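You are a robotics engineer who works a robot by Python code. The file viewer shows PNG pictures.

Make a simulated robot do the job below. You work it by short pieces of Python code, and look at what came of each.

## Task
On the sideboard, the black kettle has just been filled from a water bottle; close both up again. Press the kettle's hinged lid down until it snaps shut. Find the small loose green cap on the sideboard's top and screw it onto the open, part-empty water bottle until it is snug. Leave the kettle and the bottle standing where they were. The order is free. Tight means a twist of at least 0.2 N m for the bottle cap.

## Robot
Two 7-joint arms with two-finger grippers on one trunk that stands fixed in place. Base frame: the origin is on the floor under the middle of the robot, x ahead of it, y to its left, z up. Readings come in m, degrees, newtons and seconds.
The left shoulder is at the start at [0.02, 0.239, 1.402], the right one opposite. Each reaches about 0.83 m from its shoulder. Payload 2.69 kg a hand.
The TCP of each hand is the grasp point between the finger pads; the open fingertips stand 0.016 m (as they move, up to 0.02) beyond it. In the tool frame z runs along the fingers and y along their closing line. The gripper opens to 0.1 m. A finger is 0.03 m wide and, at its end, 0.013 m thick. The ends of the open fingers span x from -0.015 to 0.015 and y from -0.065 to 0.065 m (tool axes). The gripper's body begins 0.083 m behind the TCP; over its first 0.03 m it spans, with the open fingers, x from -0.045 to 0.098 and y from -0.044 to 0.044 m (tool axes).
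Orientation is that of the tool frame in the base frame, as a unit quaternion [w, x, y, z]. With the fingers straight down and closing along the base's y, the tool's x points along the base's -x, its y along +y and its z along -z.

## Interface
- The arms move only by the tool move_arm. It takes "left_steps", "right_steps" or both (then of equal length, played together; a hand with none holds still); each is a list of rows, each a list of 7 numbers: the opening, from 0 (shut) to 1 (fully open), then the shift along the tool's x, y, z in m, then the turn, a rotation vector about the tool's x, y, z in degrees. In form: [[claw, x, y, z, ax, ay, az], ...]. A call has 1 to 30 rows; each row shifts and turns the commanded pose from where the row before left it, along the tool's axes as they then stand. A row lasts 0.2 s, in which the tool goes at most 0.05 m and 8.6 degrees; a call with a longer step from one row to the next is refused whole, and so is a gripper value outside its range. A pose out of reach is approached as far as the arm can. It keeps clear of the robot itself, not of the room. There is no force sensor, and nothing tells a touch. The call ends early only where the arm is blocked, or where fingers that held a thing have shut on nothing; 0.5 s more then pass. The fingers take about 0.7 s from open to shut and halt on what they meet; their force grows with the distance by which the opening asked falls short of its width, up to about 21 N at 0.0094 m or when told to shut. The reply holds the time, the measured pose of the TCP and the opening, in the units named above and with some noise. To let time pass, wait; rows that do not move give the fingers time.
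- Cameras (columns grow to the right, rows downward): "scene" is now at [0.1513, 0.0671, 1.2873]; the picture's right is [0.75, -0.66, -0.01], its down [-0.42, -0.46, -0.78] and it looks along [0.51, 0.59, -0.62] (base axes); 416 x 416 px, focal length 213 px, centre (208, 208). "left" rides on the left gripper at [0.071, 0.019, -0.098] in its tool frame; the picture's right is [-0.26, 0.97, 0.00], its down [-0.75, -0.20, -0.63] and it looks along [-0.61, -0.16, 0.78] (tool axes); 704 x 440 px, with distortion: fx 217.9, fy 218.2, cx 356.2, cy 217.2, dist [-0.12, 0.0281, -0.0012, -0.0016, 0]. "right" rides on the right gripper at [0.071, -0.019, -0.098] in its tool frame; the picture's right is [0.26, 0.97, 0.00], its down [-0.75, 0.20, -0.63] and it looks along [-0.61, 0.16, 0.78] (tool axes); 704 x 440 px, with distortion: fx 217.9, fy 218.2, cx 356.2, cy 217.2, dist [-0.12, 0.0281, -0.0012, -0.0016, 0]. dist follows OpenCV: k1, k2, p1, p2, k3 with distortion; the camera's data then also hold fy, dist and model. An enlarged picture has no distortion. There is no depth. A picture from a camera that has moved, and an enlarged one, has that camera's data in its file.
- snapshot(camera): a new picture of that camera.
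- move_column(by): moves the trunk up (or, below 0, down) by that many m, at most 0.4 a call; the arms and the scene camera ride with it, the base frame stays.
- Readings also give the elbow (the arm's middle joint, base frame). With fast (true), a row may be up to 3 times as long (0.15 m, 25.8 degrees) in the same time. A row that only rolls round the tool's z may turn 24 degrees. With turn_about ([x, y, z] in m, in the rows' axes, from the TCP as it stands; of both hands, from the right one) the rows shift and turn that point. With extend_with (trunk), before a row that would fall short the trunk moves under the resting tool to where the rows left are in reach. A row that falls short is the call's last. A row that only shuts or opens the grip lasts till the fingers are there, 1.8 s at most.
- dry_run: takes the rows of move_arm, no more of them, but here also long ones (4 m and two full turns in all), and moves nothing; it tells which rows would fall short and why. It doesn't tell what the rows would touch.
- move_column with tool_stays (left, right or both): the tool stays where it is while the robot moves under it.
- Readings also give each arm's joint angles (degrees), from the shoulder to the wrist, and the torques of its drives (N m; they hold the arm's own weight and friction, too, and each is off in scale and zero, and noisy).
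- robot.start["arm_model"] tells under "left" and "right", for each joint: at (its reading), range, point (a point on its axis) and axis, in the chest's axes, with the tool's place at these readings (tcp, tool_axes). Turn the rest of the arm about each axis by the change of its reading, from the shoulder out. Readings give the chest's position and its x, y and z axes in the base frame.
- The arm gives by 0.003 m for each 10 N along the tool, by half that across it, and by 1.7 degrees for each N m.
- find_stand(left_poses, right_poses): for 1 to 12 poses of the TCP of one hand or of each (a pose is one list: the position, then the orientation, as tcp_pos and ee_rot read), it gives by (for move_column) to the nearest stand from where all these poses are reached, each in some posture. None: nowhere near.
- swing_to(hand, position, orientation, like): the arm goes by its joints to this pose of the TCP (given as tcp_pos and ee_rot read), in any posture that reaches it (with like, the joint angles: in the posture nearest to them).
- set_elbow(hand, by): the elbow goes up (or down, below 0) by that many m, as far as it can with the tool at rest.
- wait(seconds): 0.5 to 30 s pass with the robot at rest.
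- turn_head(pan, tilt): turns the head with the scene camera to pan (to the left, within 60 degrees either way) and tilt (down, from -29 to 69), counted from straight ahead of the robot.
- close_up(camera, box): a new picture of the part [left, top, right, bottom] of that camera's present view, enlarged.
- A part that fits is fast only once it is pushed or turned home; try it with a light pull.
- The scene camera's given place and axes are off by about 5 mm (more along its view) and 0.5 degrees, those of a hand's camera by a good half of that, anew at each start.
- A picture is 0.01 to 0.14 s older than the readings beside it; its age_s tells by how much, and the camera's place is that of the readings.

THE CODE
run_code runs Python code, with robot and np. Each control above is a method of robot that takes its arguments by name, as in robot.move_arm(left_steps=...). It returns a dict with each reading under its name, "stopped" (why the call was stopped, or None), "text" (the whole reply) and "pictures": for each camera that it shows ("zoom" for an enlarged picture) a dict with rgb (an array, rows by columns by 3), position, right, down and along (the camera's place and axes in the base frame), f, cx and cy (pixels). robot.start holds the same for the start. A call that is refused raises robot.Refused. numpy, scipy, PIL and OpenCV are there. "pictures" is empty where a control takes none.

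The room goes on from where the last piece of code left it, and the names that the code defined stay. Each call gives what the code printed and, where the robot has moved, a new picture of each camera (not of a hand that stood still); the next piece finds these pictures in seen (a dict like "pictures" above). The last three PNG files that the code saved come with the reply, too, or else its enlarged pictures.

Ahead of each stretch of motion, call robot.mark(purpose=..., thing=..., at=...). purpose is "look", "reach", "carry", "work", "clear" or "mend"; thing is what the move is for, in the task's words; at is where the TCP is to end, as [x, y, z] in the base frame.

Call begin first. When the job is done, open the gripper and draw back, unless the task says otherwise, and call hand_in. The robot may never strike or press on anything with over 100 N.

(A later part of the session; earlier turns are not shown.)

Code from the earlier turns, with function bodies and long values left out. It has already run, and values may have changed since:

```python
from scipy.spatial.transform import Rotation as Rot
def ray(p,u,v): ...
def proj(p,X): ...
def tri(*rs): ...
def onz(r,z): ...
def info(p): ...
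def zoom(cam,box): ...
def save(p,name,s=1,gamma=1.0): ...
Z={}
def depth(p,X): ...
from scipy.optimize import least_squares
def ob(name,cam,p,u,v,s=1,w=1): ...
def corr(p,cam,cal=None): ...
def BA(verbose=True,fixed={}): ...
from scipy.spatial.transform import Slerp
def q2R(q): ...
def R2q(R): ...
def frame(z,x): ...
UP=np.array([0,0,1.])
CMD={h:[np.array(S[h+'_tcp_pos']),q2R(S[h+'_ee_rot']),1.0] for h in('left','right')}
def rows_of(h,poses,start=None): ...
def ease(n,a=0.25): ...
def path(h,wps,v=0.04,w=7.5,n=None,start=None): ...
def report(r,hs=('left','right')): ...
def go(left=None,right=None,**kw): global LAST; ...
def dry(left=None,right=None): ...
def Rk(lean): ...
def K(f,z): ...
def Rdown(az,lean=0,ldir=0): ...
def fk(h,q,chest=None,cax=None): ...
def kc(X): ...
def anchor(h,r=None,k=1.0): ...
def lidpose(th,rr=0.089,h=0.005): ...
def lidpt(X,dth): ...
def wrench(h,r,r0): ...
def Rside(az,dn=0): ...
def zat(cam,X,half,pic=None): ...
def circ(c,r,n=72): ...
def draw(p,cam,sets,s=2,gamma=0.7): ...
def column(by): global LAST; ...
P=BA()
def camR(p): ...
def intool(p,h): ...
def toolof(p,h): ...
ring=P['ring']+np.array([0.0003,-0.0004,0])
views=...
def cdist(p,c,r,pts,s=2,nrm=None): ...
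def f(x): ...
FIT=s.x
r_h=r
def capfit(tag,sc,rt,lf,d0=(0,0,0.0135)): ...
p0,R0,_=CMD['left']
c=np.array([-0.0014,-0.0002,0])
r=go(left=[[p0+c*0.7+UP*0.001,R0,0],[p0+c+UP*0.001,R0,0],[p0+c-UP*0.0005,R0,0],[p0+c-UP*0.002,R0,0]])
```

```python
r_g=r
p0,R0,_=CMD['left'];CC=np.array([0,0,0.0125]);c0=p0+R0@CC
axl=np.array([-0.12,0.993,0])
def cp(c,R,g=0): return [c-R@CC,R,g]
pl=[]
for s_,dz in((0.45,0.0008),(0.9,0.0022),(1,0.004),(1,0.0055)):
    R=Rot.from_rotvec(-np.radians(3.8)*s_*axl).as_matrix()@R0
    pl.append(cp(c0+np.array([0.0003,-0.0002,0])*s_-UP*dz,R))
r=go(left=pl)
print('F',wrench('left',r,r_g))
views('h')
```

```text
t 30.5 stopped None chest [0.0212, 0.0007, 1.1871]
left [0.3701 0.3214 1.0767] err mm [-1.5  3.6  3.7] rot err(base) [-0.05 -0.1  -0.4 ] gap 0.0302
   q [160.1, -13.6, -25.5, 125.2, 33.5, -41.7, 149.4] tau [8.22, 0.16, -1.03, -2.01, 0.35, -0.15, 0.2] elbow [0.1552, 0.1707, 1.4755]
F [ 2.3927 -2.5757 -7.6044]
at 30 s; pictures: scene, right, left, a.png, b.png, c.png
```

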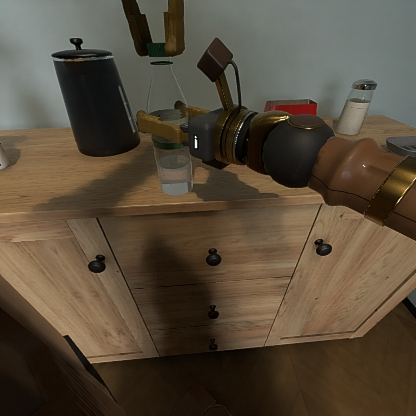

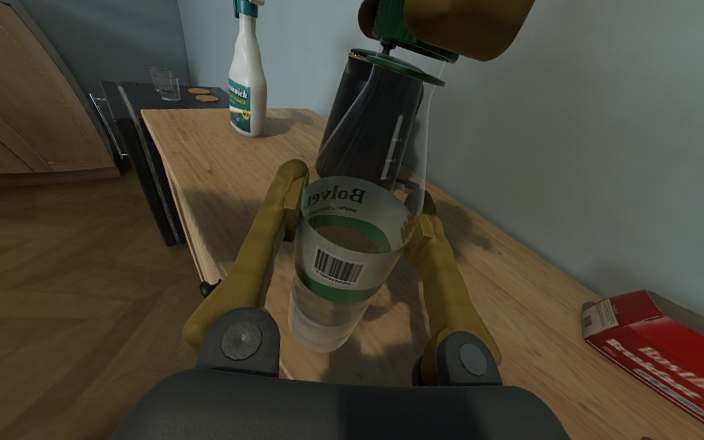

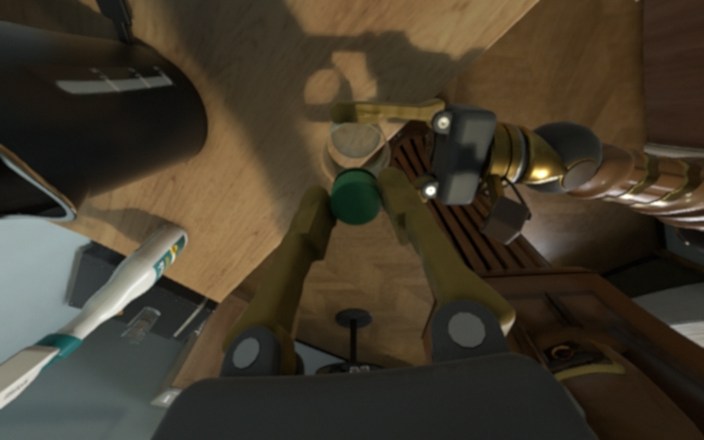

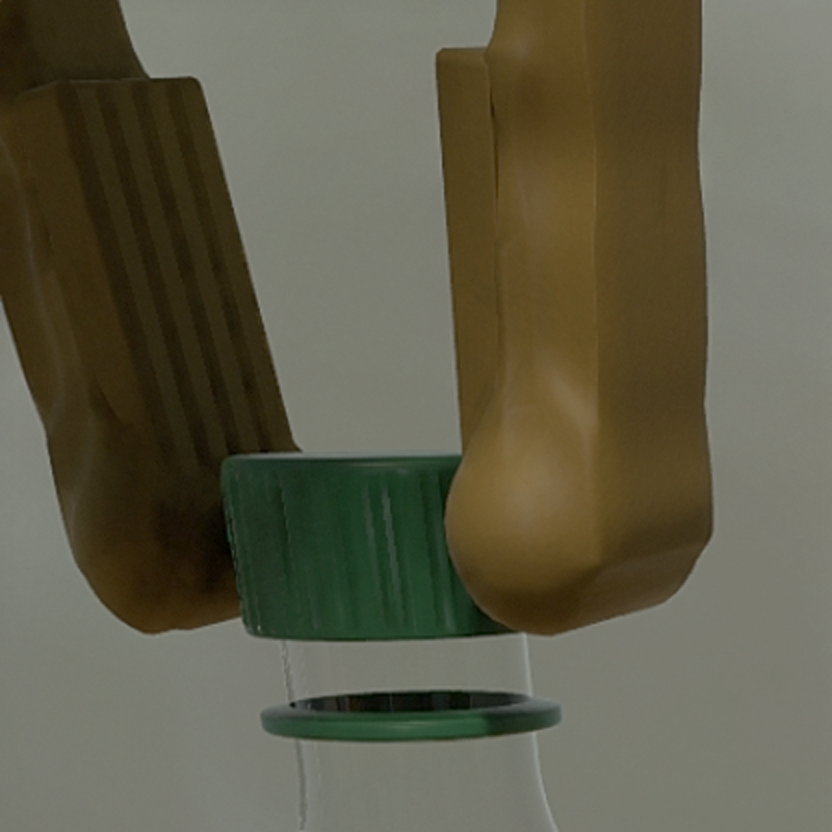

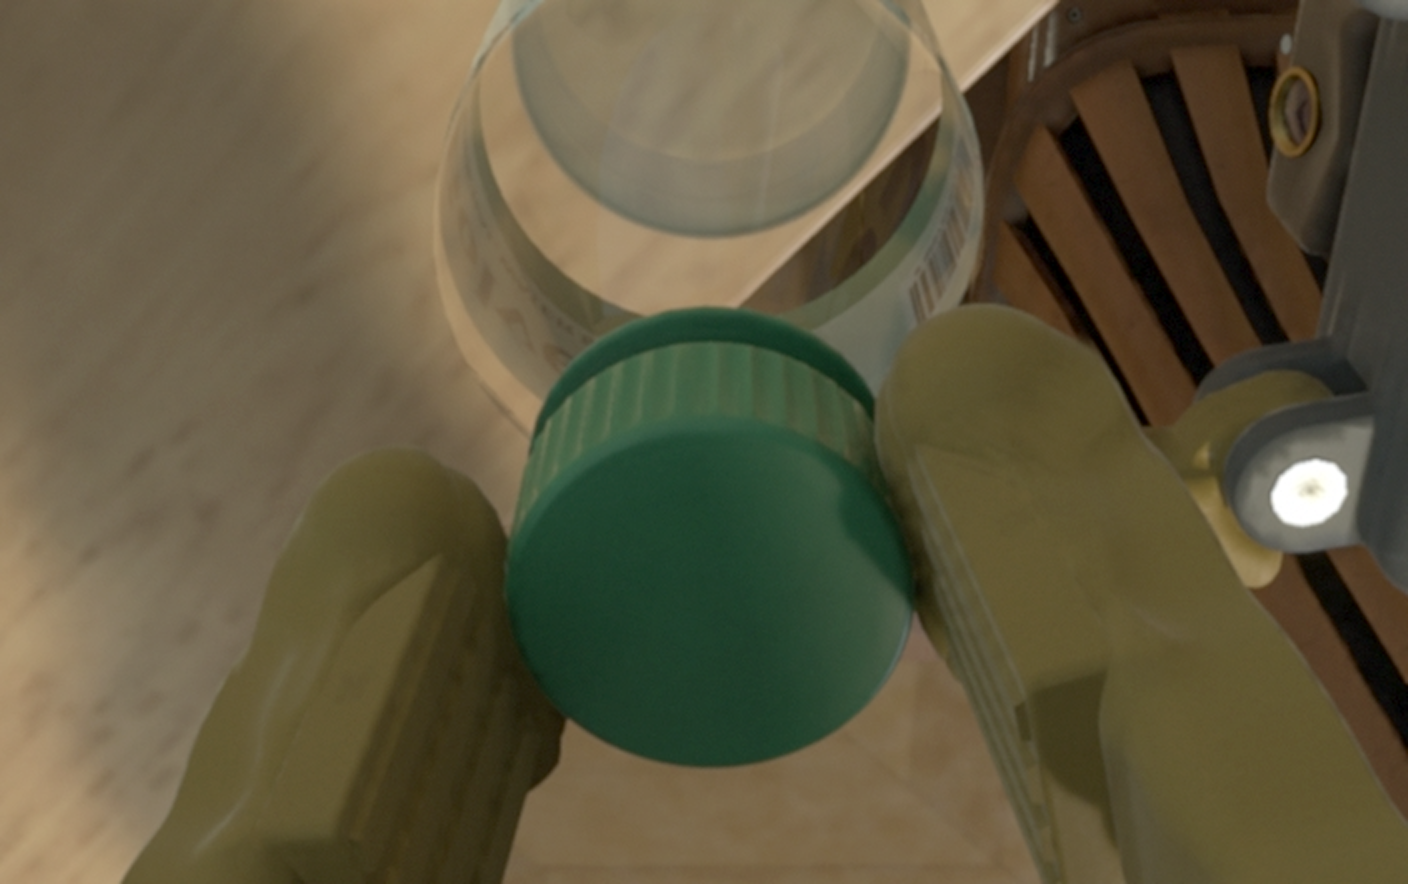

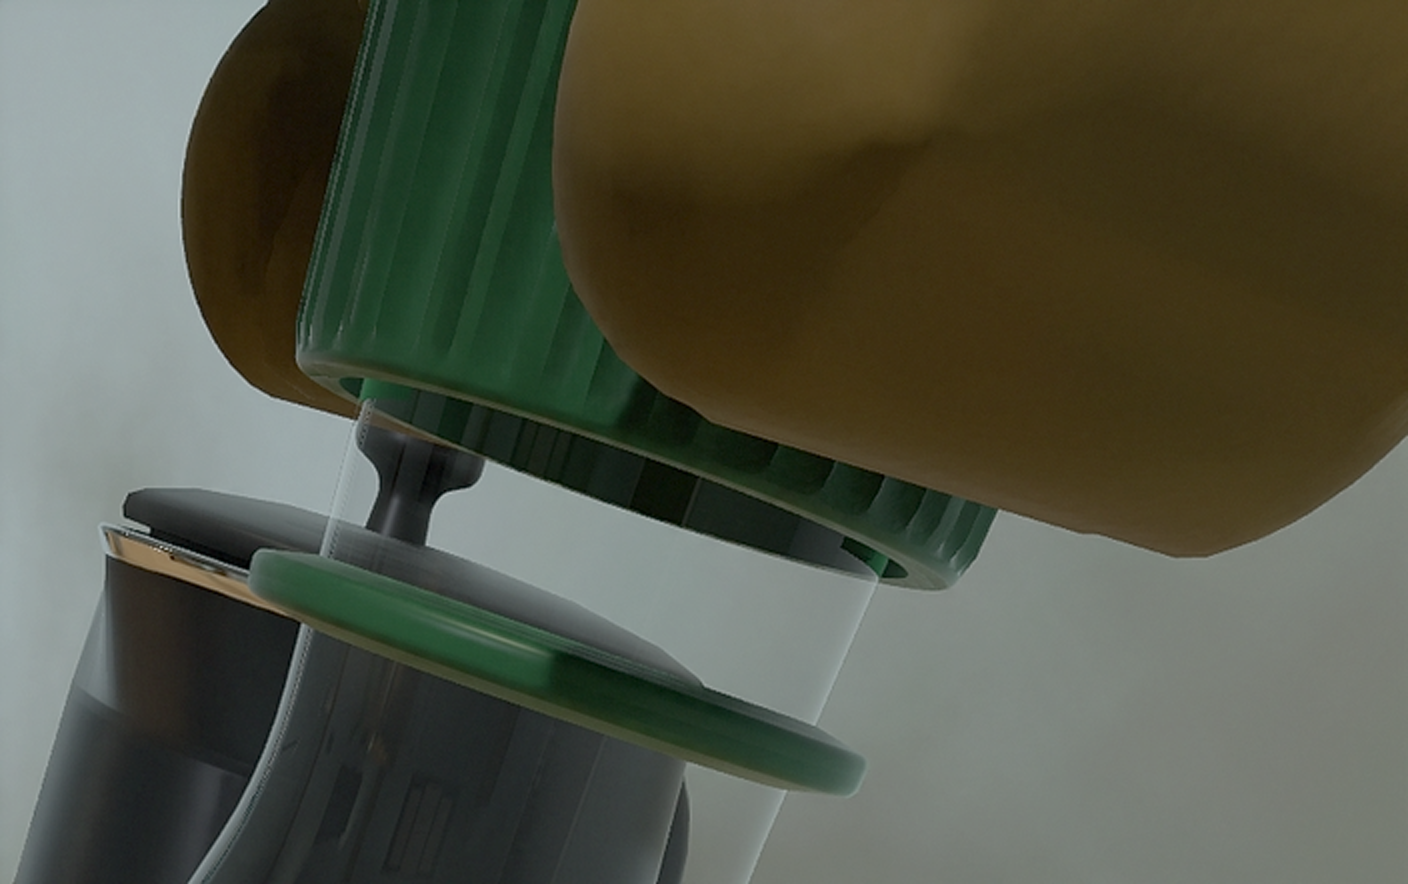

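```python
p0,R0,_=CMD['left'];c0=p0+R0@CC
robot.mark(purpose='work',thing='green cap',at=[float(ring[0]),float(ring[1]),1.071])
Rv=Rdown(15);sl=Slerp([0,1],Rot.from_matrix([R0,Rv]))
PITCH=0.003
pl=[];ang=0
for i in range(11):
    ang+=(5 if i==0 else 8.5)
    R=Rot.from_rotvec([0,0,-np.radians(ang)]).as_matrix()@sl(np.clip((i-3)/7,0,1)).as_matrix()
    pl.append(cp(c0+np.array([-0.0003,0.0003,0])*min(1,(i+1)/3)-UP*PITCH*ang/360,R))
r=go(left=pl);ANG=ang
print(ang,'F',wrench('left',r,r_g));print([l for l in r['text'].split('\n') if 'allow' in l]);report(r,['right'])
views('i')
```

```text
t 33.2 stopped None chest [0.0212, 0.0006, 1.1869]
left [0.3694 0.3209 1.0747] err mm [-2.8  2.7  2.5] rot err(base) [-0.19 -0.43  0.11] gap 0.0302
   q [164.5, 4.6, -13.0, 122.2, -0.8, -40.4, 92.0] tau [8.71, -1.64, 0.52, -2.97, 0.03, 0.09, 0.09] elbow [0.1341, 0.2674, 1.4892]
90.0 F [ 1.9222 -4.4328 -2.2881]
["left joints allow a turn about the tool's z of: [320.0, -110.0]"]
t 33.2 stopped None chest [0.0212, 0.0006, 1.1869]
right [0.3704 0.3214 0.9784] err mm [-1.2 -1.7  0.4] rot err(base) [0.11 0.   0.11] gap 0.0584
   q [51.9, -7.1, 98.6, 74.6, 134.2, 11.9, -85.0] tau [13.15, -9.3, 7.11, 6.36, 0.38, 0.14, 0.21] elbow [0.2713, -0.1694, 0.9956]
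at 33 s; pictures: scene, right, left, a.png, b.png, c.png
```

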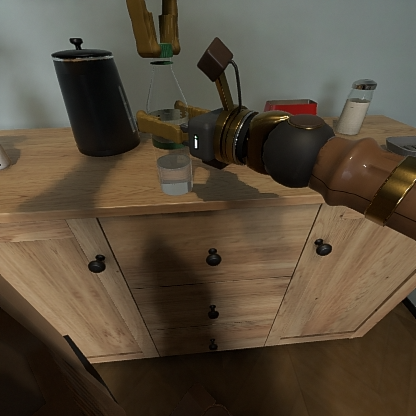

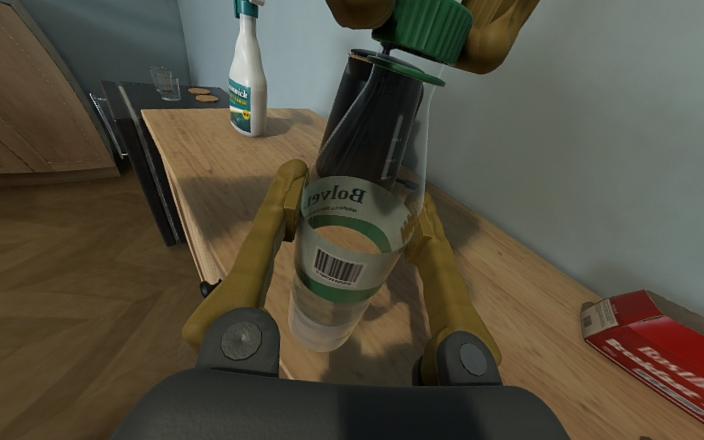

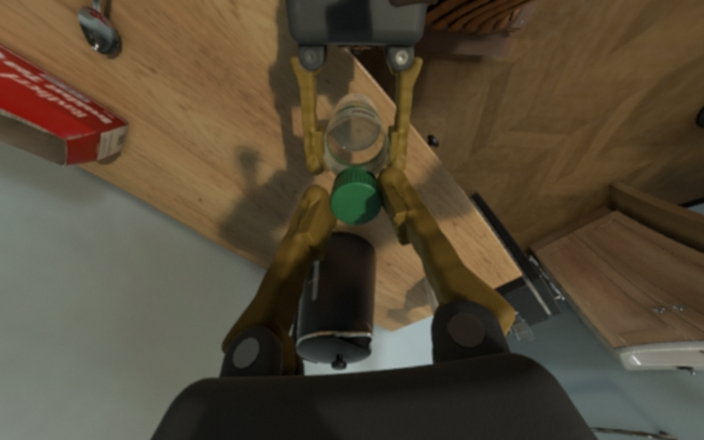

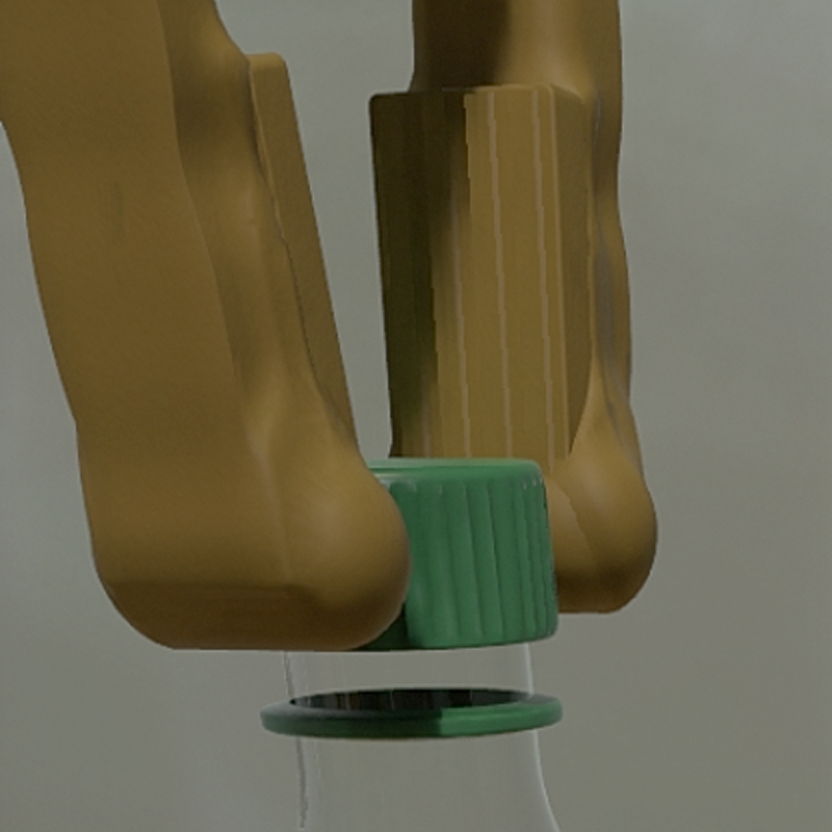

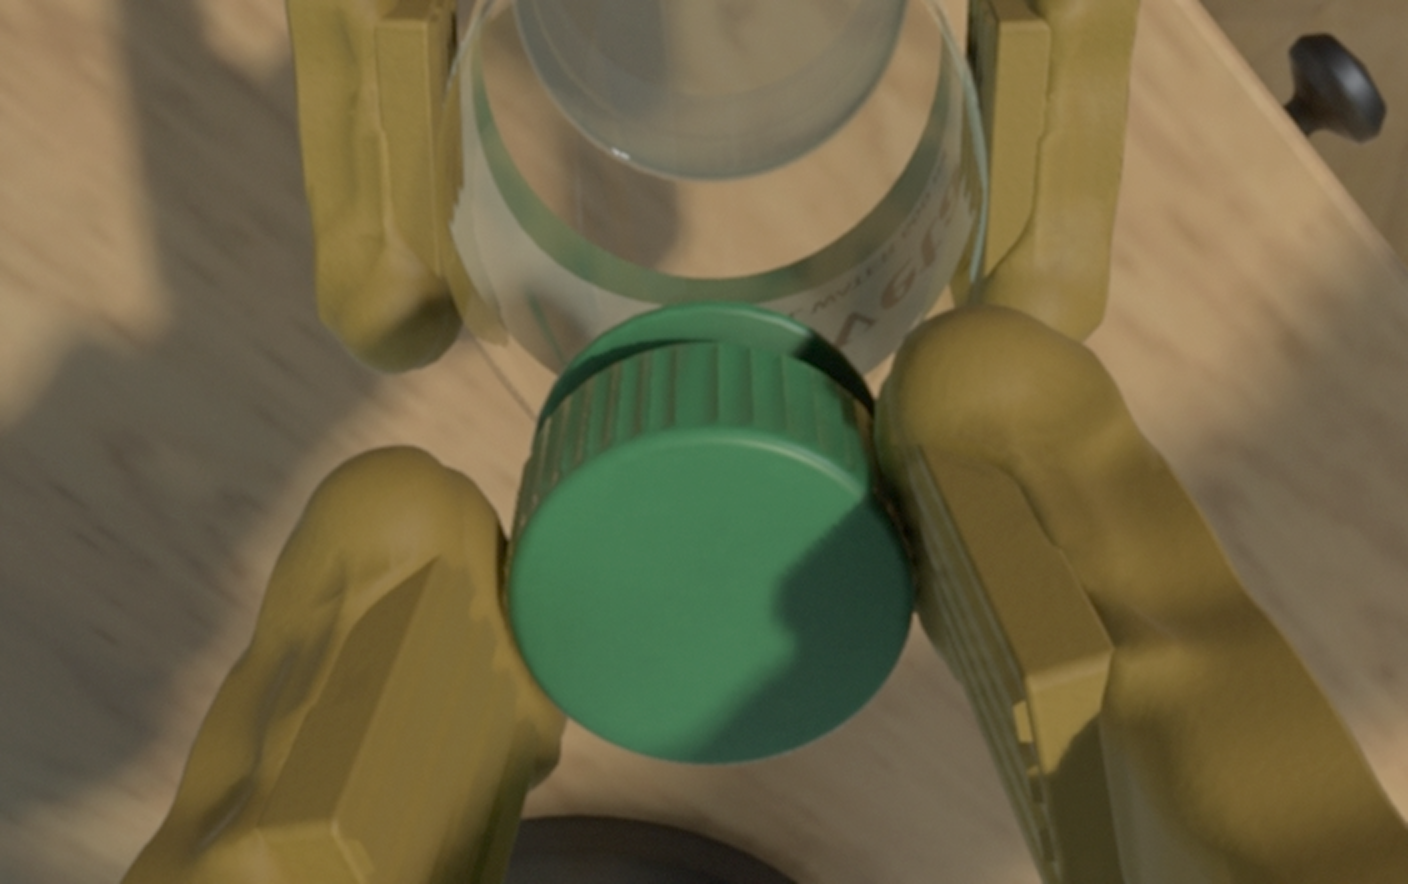

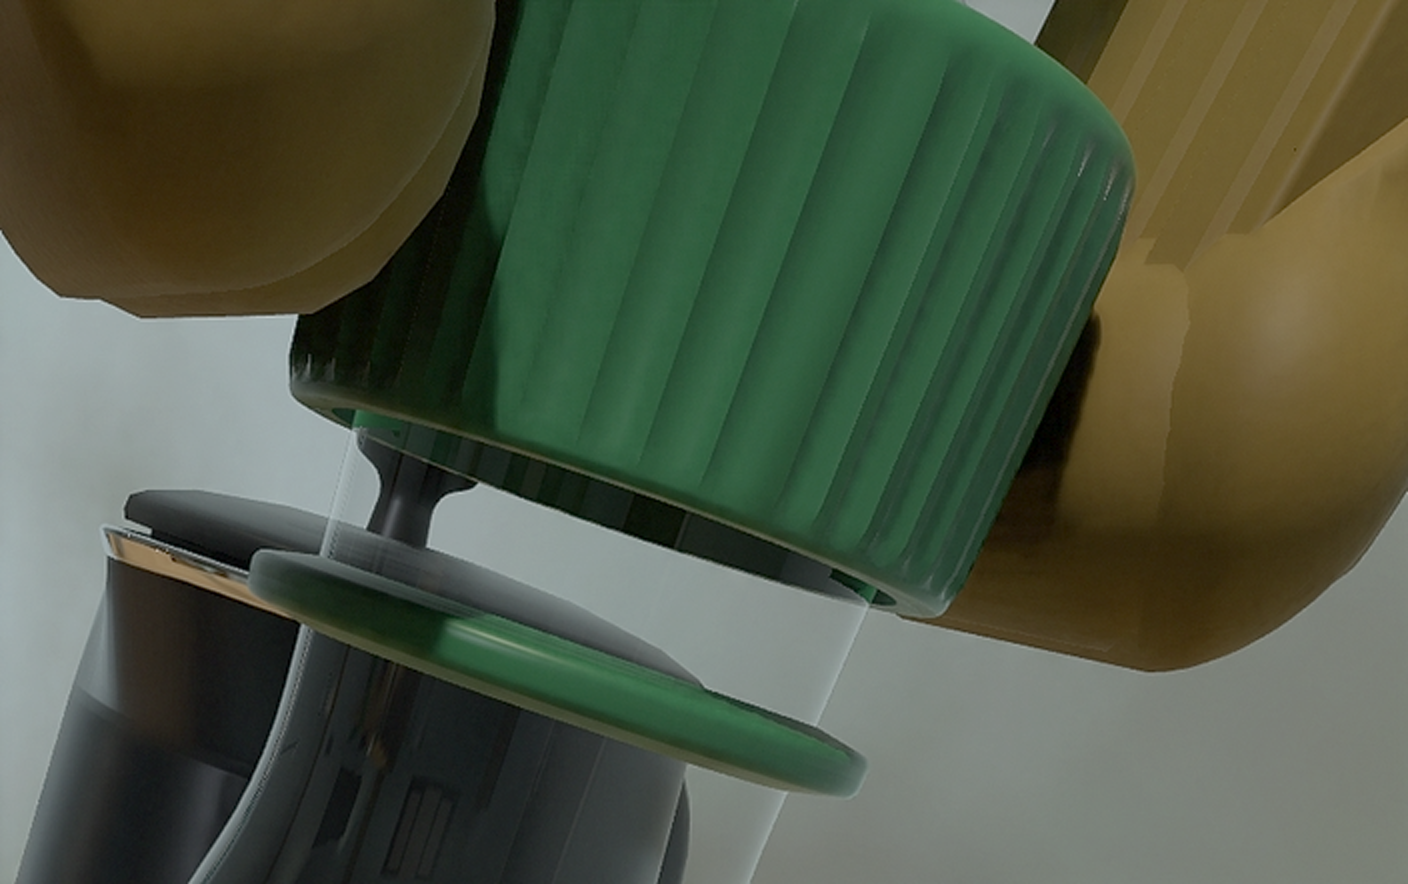

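```python
PITCH=0.0032
def screw(steps,dxy=(0,0),dz=0.0):
    global ANG
    p,R,g=CMD['left'];pl=[];a=0;tot=sum(steps)
    for s_ in steps:
        a+=s_
        pl.append([p+R[:,2]*(PITCH*a/360)+np.r_[dxy,dz]*a/tot,R@Rot.from_rotvec([0,0,np.radians(a)]).as_matrix(),g])
    r=go(left=pl);ANG+=tot
    print('ANG',ANG,[l for l in r['text'].split('\n') if 'allow' in l]);report(r,['right']);return r
try:
    r=screw([12,18,20,20,20,20,20,20,18,12])
    views('j')
except robot.Refused as e: print('refused',e)
```

```text
t 35.7 stopped None chest [0.0212, 0.0006, 1.1871]
left [0.3722 0.3194 1.0723] err mm [0.  1.2 1.7] rot err(base) [-0.05 -0.25  0.69] gap 0.0302
   q [163.3, 45.7, 14.9, 122.3, -55.9, -62.7, -37.5] tau [7.96, -6.45, 4.46, -1.0, 0.01, -0.09, -0.25] elbow [0.1132, 0.4673, 1.4005]
ANG 270.0 ["left joints allow a turn about the tool's z of: [140.0, -290.0]"]
t 35.7 stopped None chest [0.0212, 0.0006, 1.1871]
right [0.3706 0.3215 0.9784] err mm [-1.  -1.6  0.4] rot err(base) [ 0.17 -0.06 -0.4 ] gap 0.0584
   q [51.9, -7.0, 98.3, 75.0, 134.1, 10.9, -84.8] tau [12.99, -7.93, 6.63, 6.24, 0.27, 0.31, 0.26] elbow [0.2724, -0.1715, 0.996]
at 36 s; pictures: scene, right, left, a.png, b.png, c.png
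```

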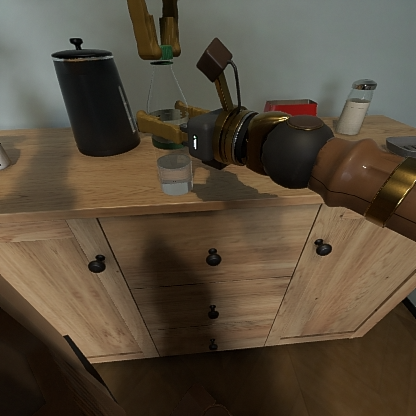

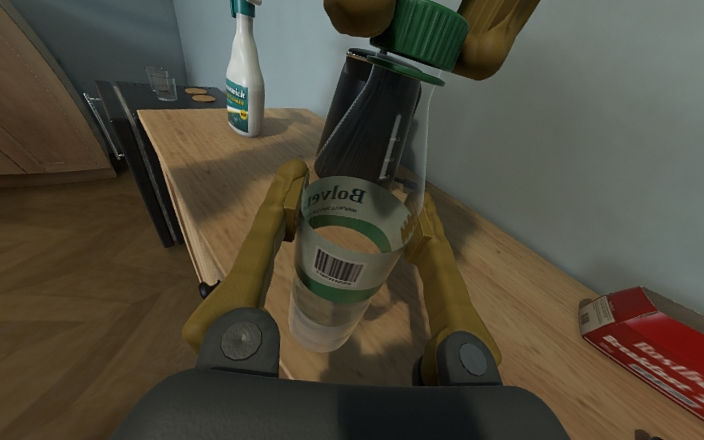

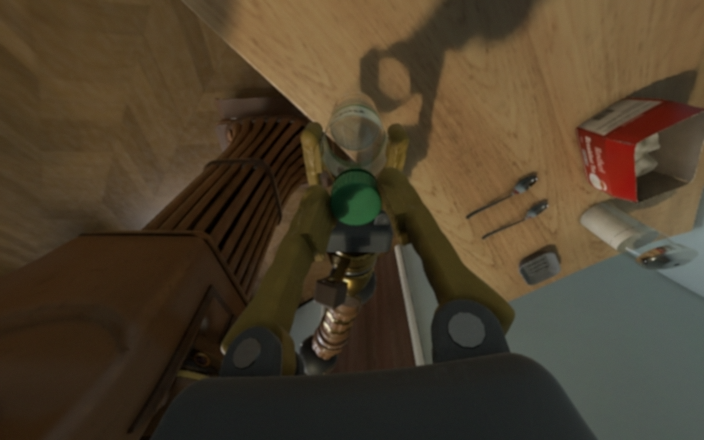

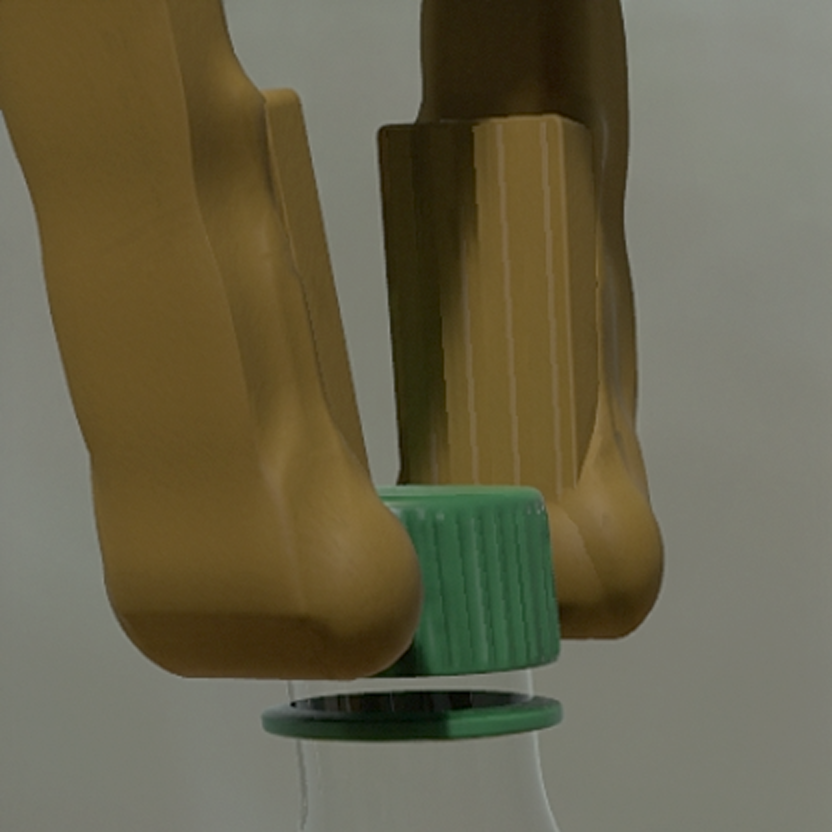

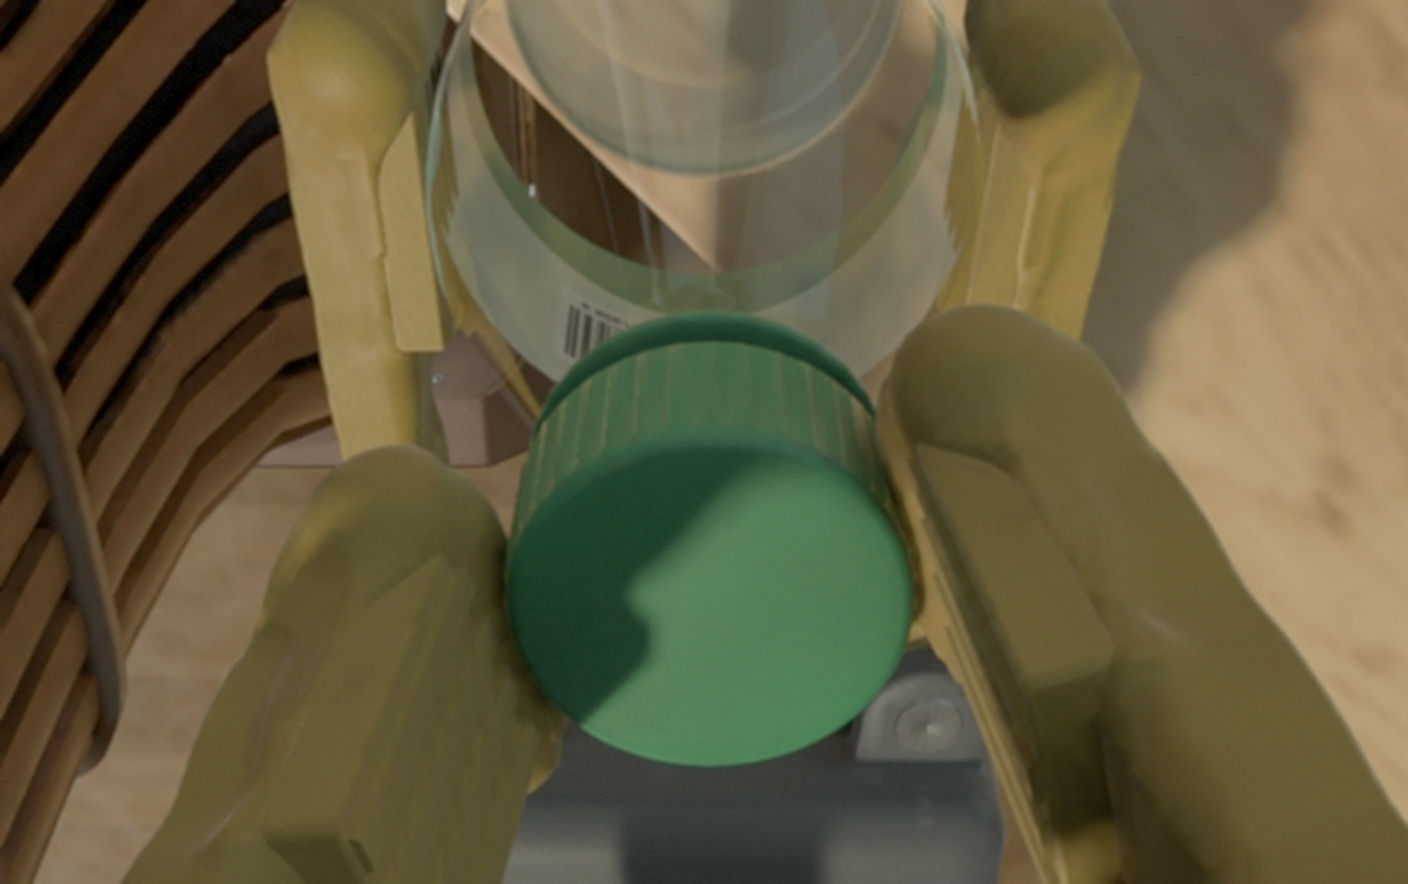

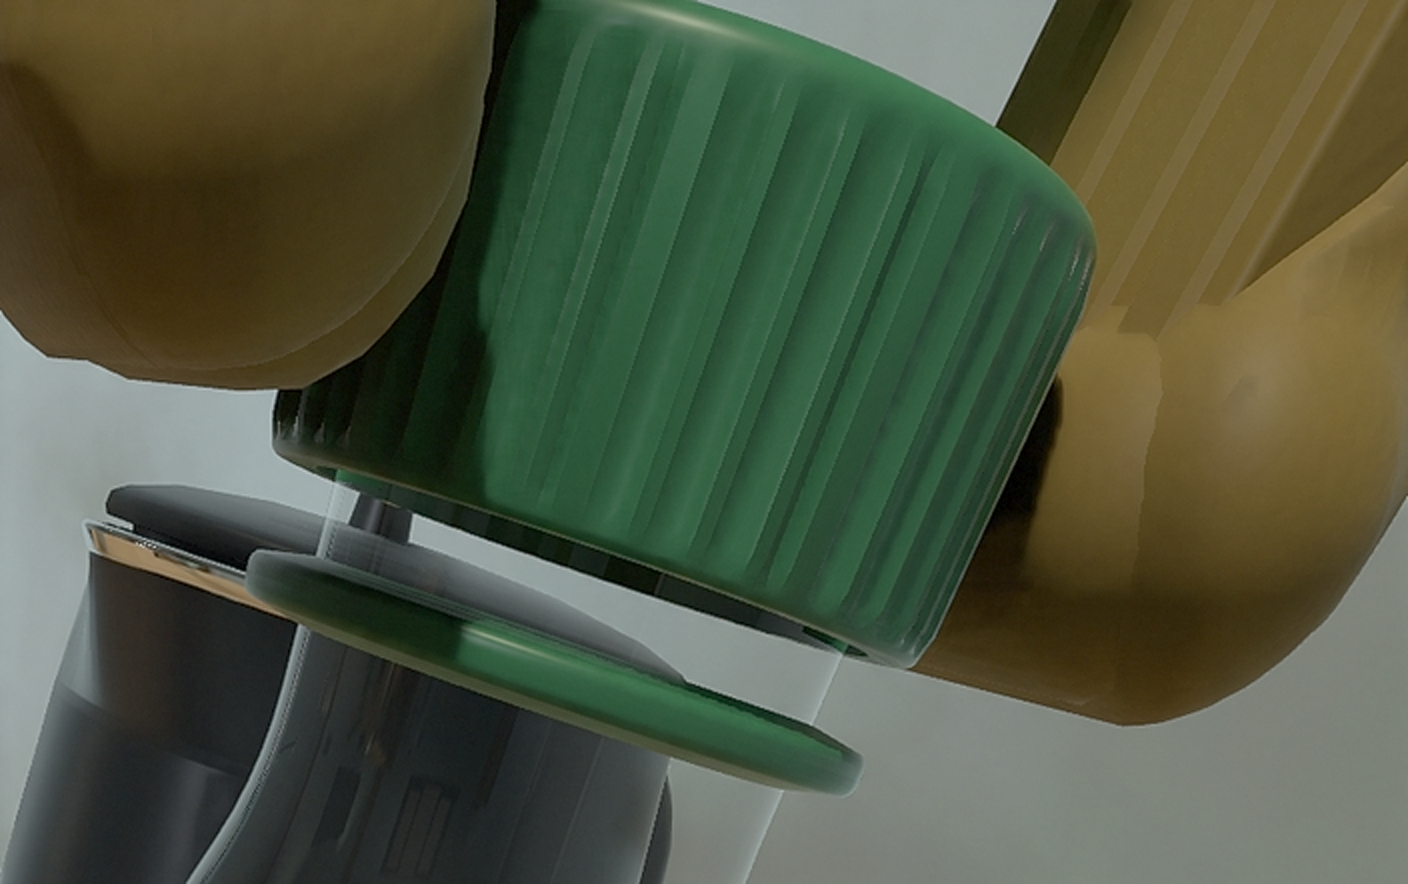

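```python
PITCH=0.0
r=screw([5,5,3])
views('k')
```

```text
t 36.8 stopped None chest [0.0212, 0.0007, 1.1871]
left [0.3708 0.3199 1.0714] err mm [-1.4  1.7  0.8] rot err(base) [ 0.09 -0.24  0.43] gap 0.0306
   q [162.4, 47.5, 16.8, 122.2, -57.6, -64.5, -49.3] tau [8.53, -6.83, 4.08, -1.96, -0.45, 0.16, -0.15] elbow [0.1143, 0.4705, 1.3955]
ANG 283.0 ["left joints allow a turn about the tool's z of: [130.0, -310.0]"]
t 36.8 stopped None chest [0.0212, 0.0007, 1.1871]
right [0.3708 0.3219 0.9783] err mm [-0.8 -1.2  0.3] rot err(base) [ 0.    0.   -0.46] gap 0.0584
   q [52.1, -7.1, 98.3, 74.8, 134.1, 11.1, -84.6] tau [12.58, -7.68, 6.29, 6.06, 0.37, 0.55, 0.17] elbow [0.2705, -0.1729, 0.9973]
at 37 s; pictures: scene, right, left, a.png, b.png, c.png
```

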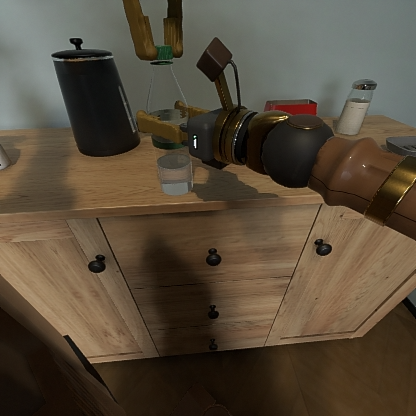

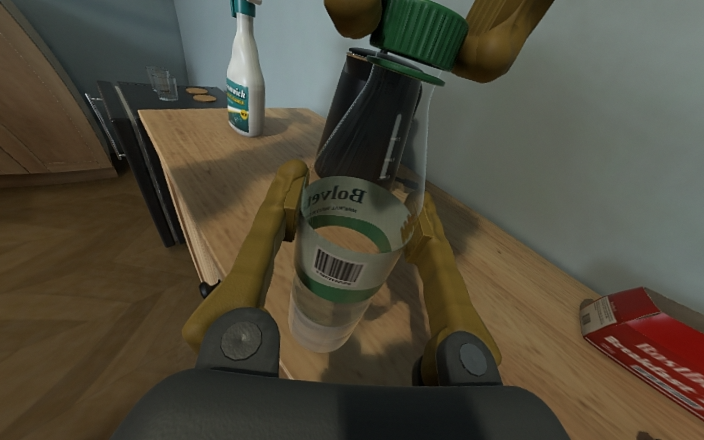

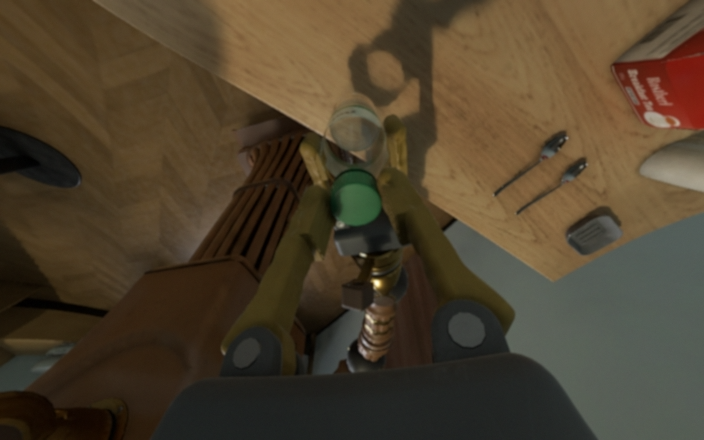

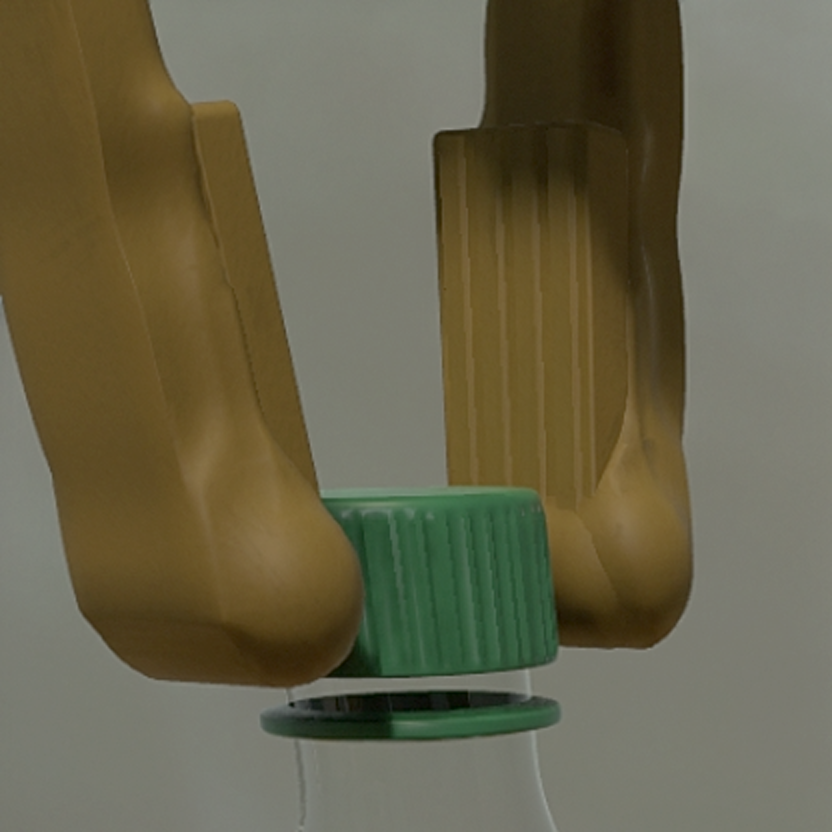

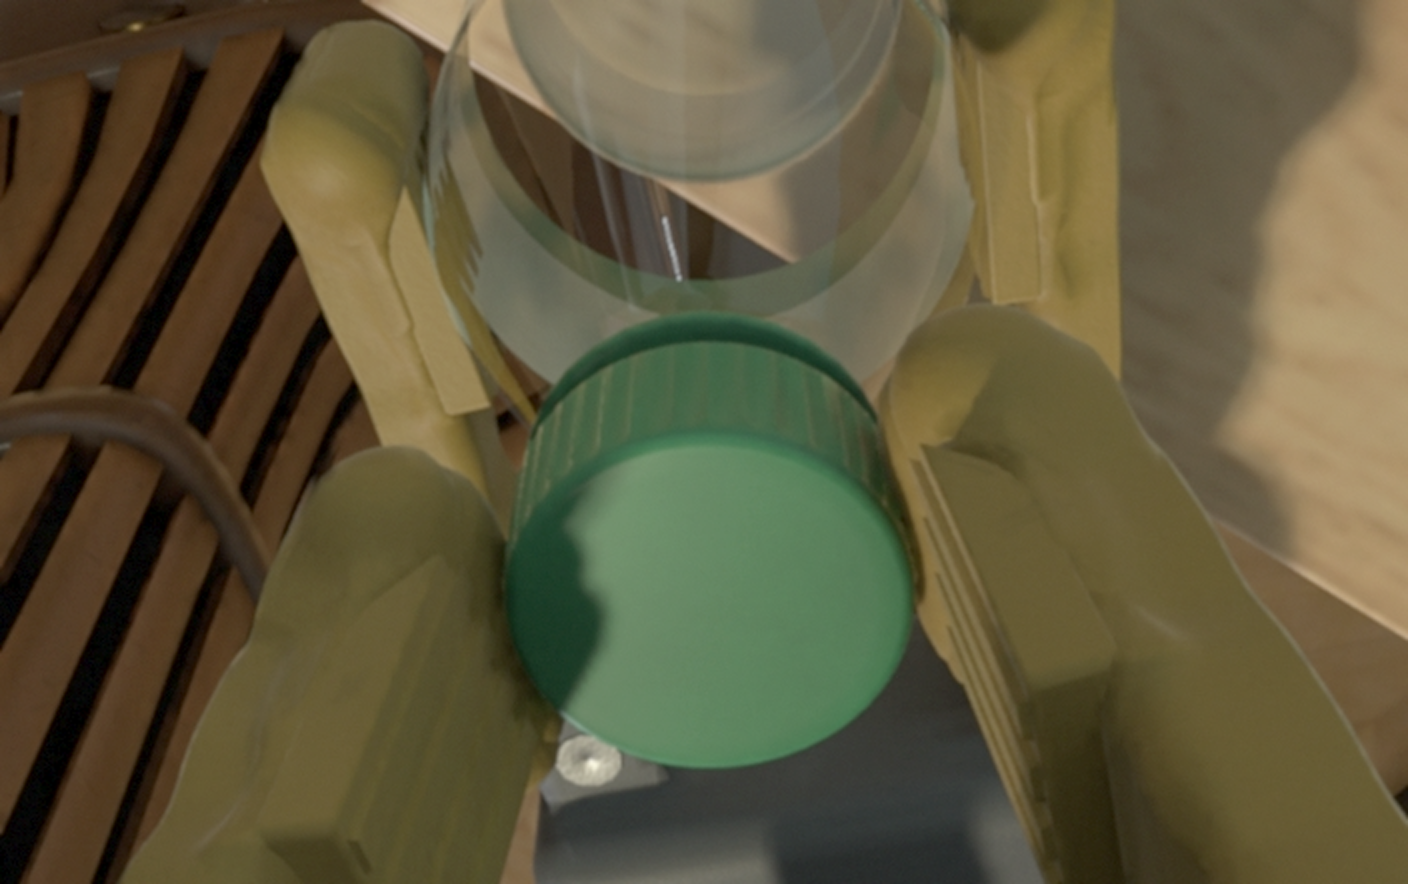

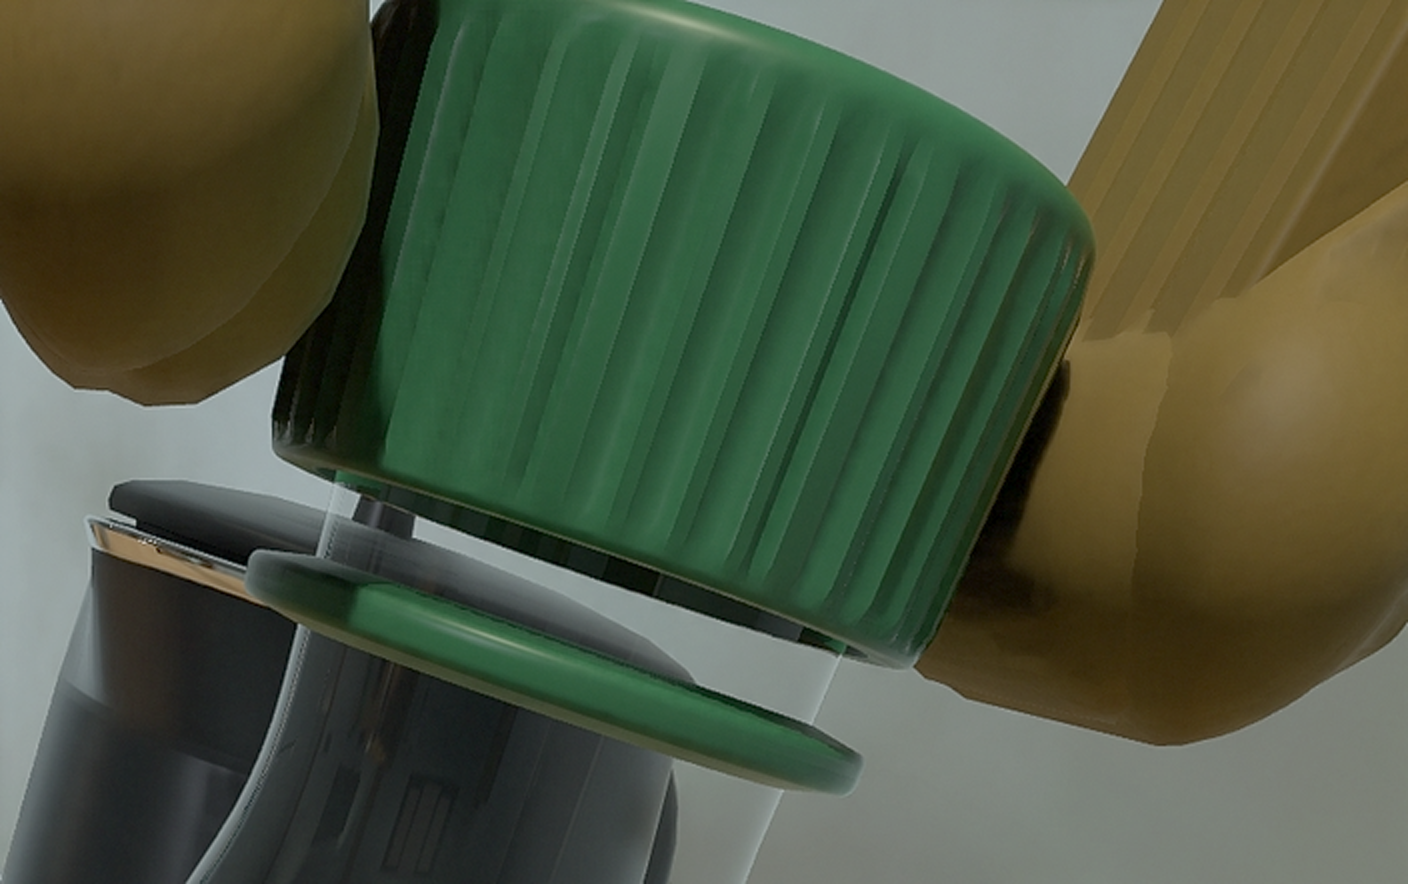

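```python
before=robot.snapshot(camera='right')['pictures']['right']
pL,RL,_=CMD['left'];pR,RR,gR=CMD['right']
robot.mark(purpose='clear',thing='green cap and water bottle',at=[float(x) for x in pL+UP*0.10])
gl=[0.34,0.48,0.6,0.7,0.8,0.9,1,1,1,1,1]
zl=[0,0,0,0.004,0.016,0.034,0.054,0.072,0.087,0.096,0.10]
gr=[gR,gR,0.6,0.72,0.88,1,1,1,1,1,1]
yr=[0,0,0,0,0,0.005,0.02,0.045,0.072,0.092,0.10]
pl=[[pL+UP*z,RL,g] for z,g in zip(zl,gl)];pr=[[pR-RR[:,2]*y,RR,g] for y,g in zip(yr,gr)]
d=dry(left=pl,right=pr)
if 'every row' in d['text']:
    r=go(left=pl,right=pr)
    Z['z1']=zoom('scene',[40,20,225,205]);Z['z2']=zat('right',P['ring']+UP*0.005,35);Z['z3']=zoom('scene',[130,18,194,82])
    save(Z['z1'],'a.png',2,0.7);save(Z['z2'],'b.png',2,0.7);save(draw(Z['z3'],'scene',[circ(P['ring'],0.0153,24)],2),'c.png')
```

```text
every row is in reach
t 40.6 stopped None chest [0.0196, -0.0002, 1.1864]
left [0.371  0.3214 1.1706] err mm [-1.2  3.2 -0. ] rot err(base) [-0.08 -0.24 -0.38] gap 0.0996
   q [168.7, 49.1, 26.3, 113.9, -49.9, -82.0, -53.2] tau [8.29, -7.2, 5.54, -3.56, -0.06, -0.18, 0.17] elbow [0.0915, 0.4744, 1.3975]
right [0.3707 0.2217 0.9793] err mm [-0.9 -1.4  1.3] rot err(base) [0.   0.23 0.23] gap 0.0999
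   q [53.1, 10.9, 97.0, 93.8, 136.7, 10.2, -83.5] tau [13.6, -3.5, 7.33, 5.46, 0.28, 0.11, 0.25] elbow [0.2787, -0.2707, 0.9959]
at 41 s; pictures: scene, right, left, a.png, b.png, c.png
```

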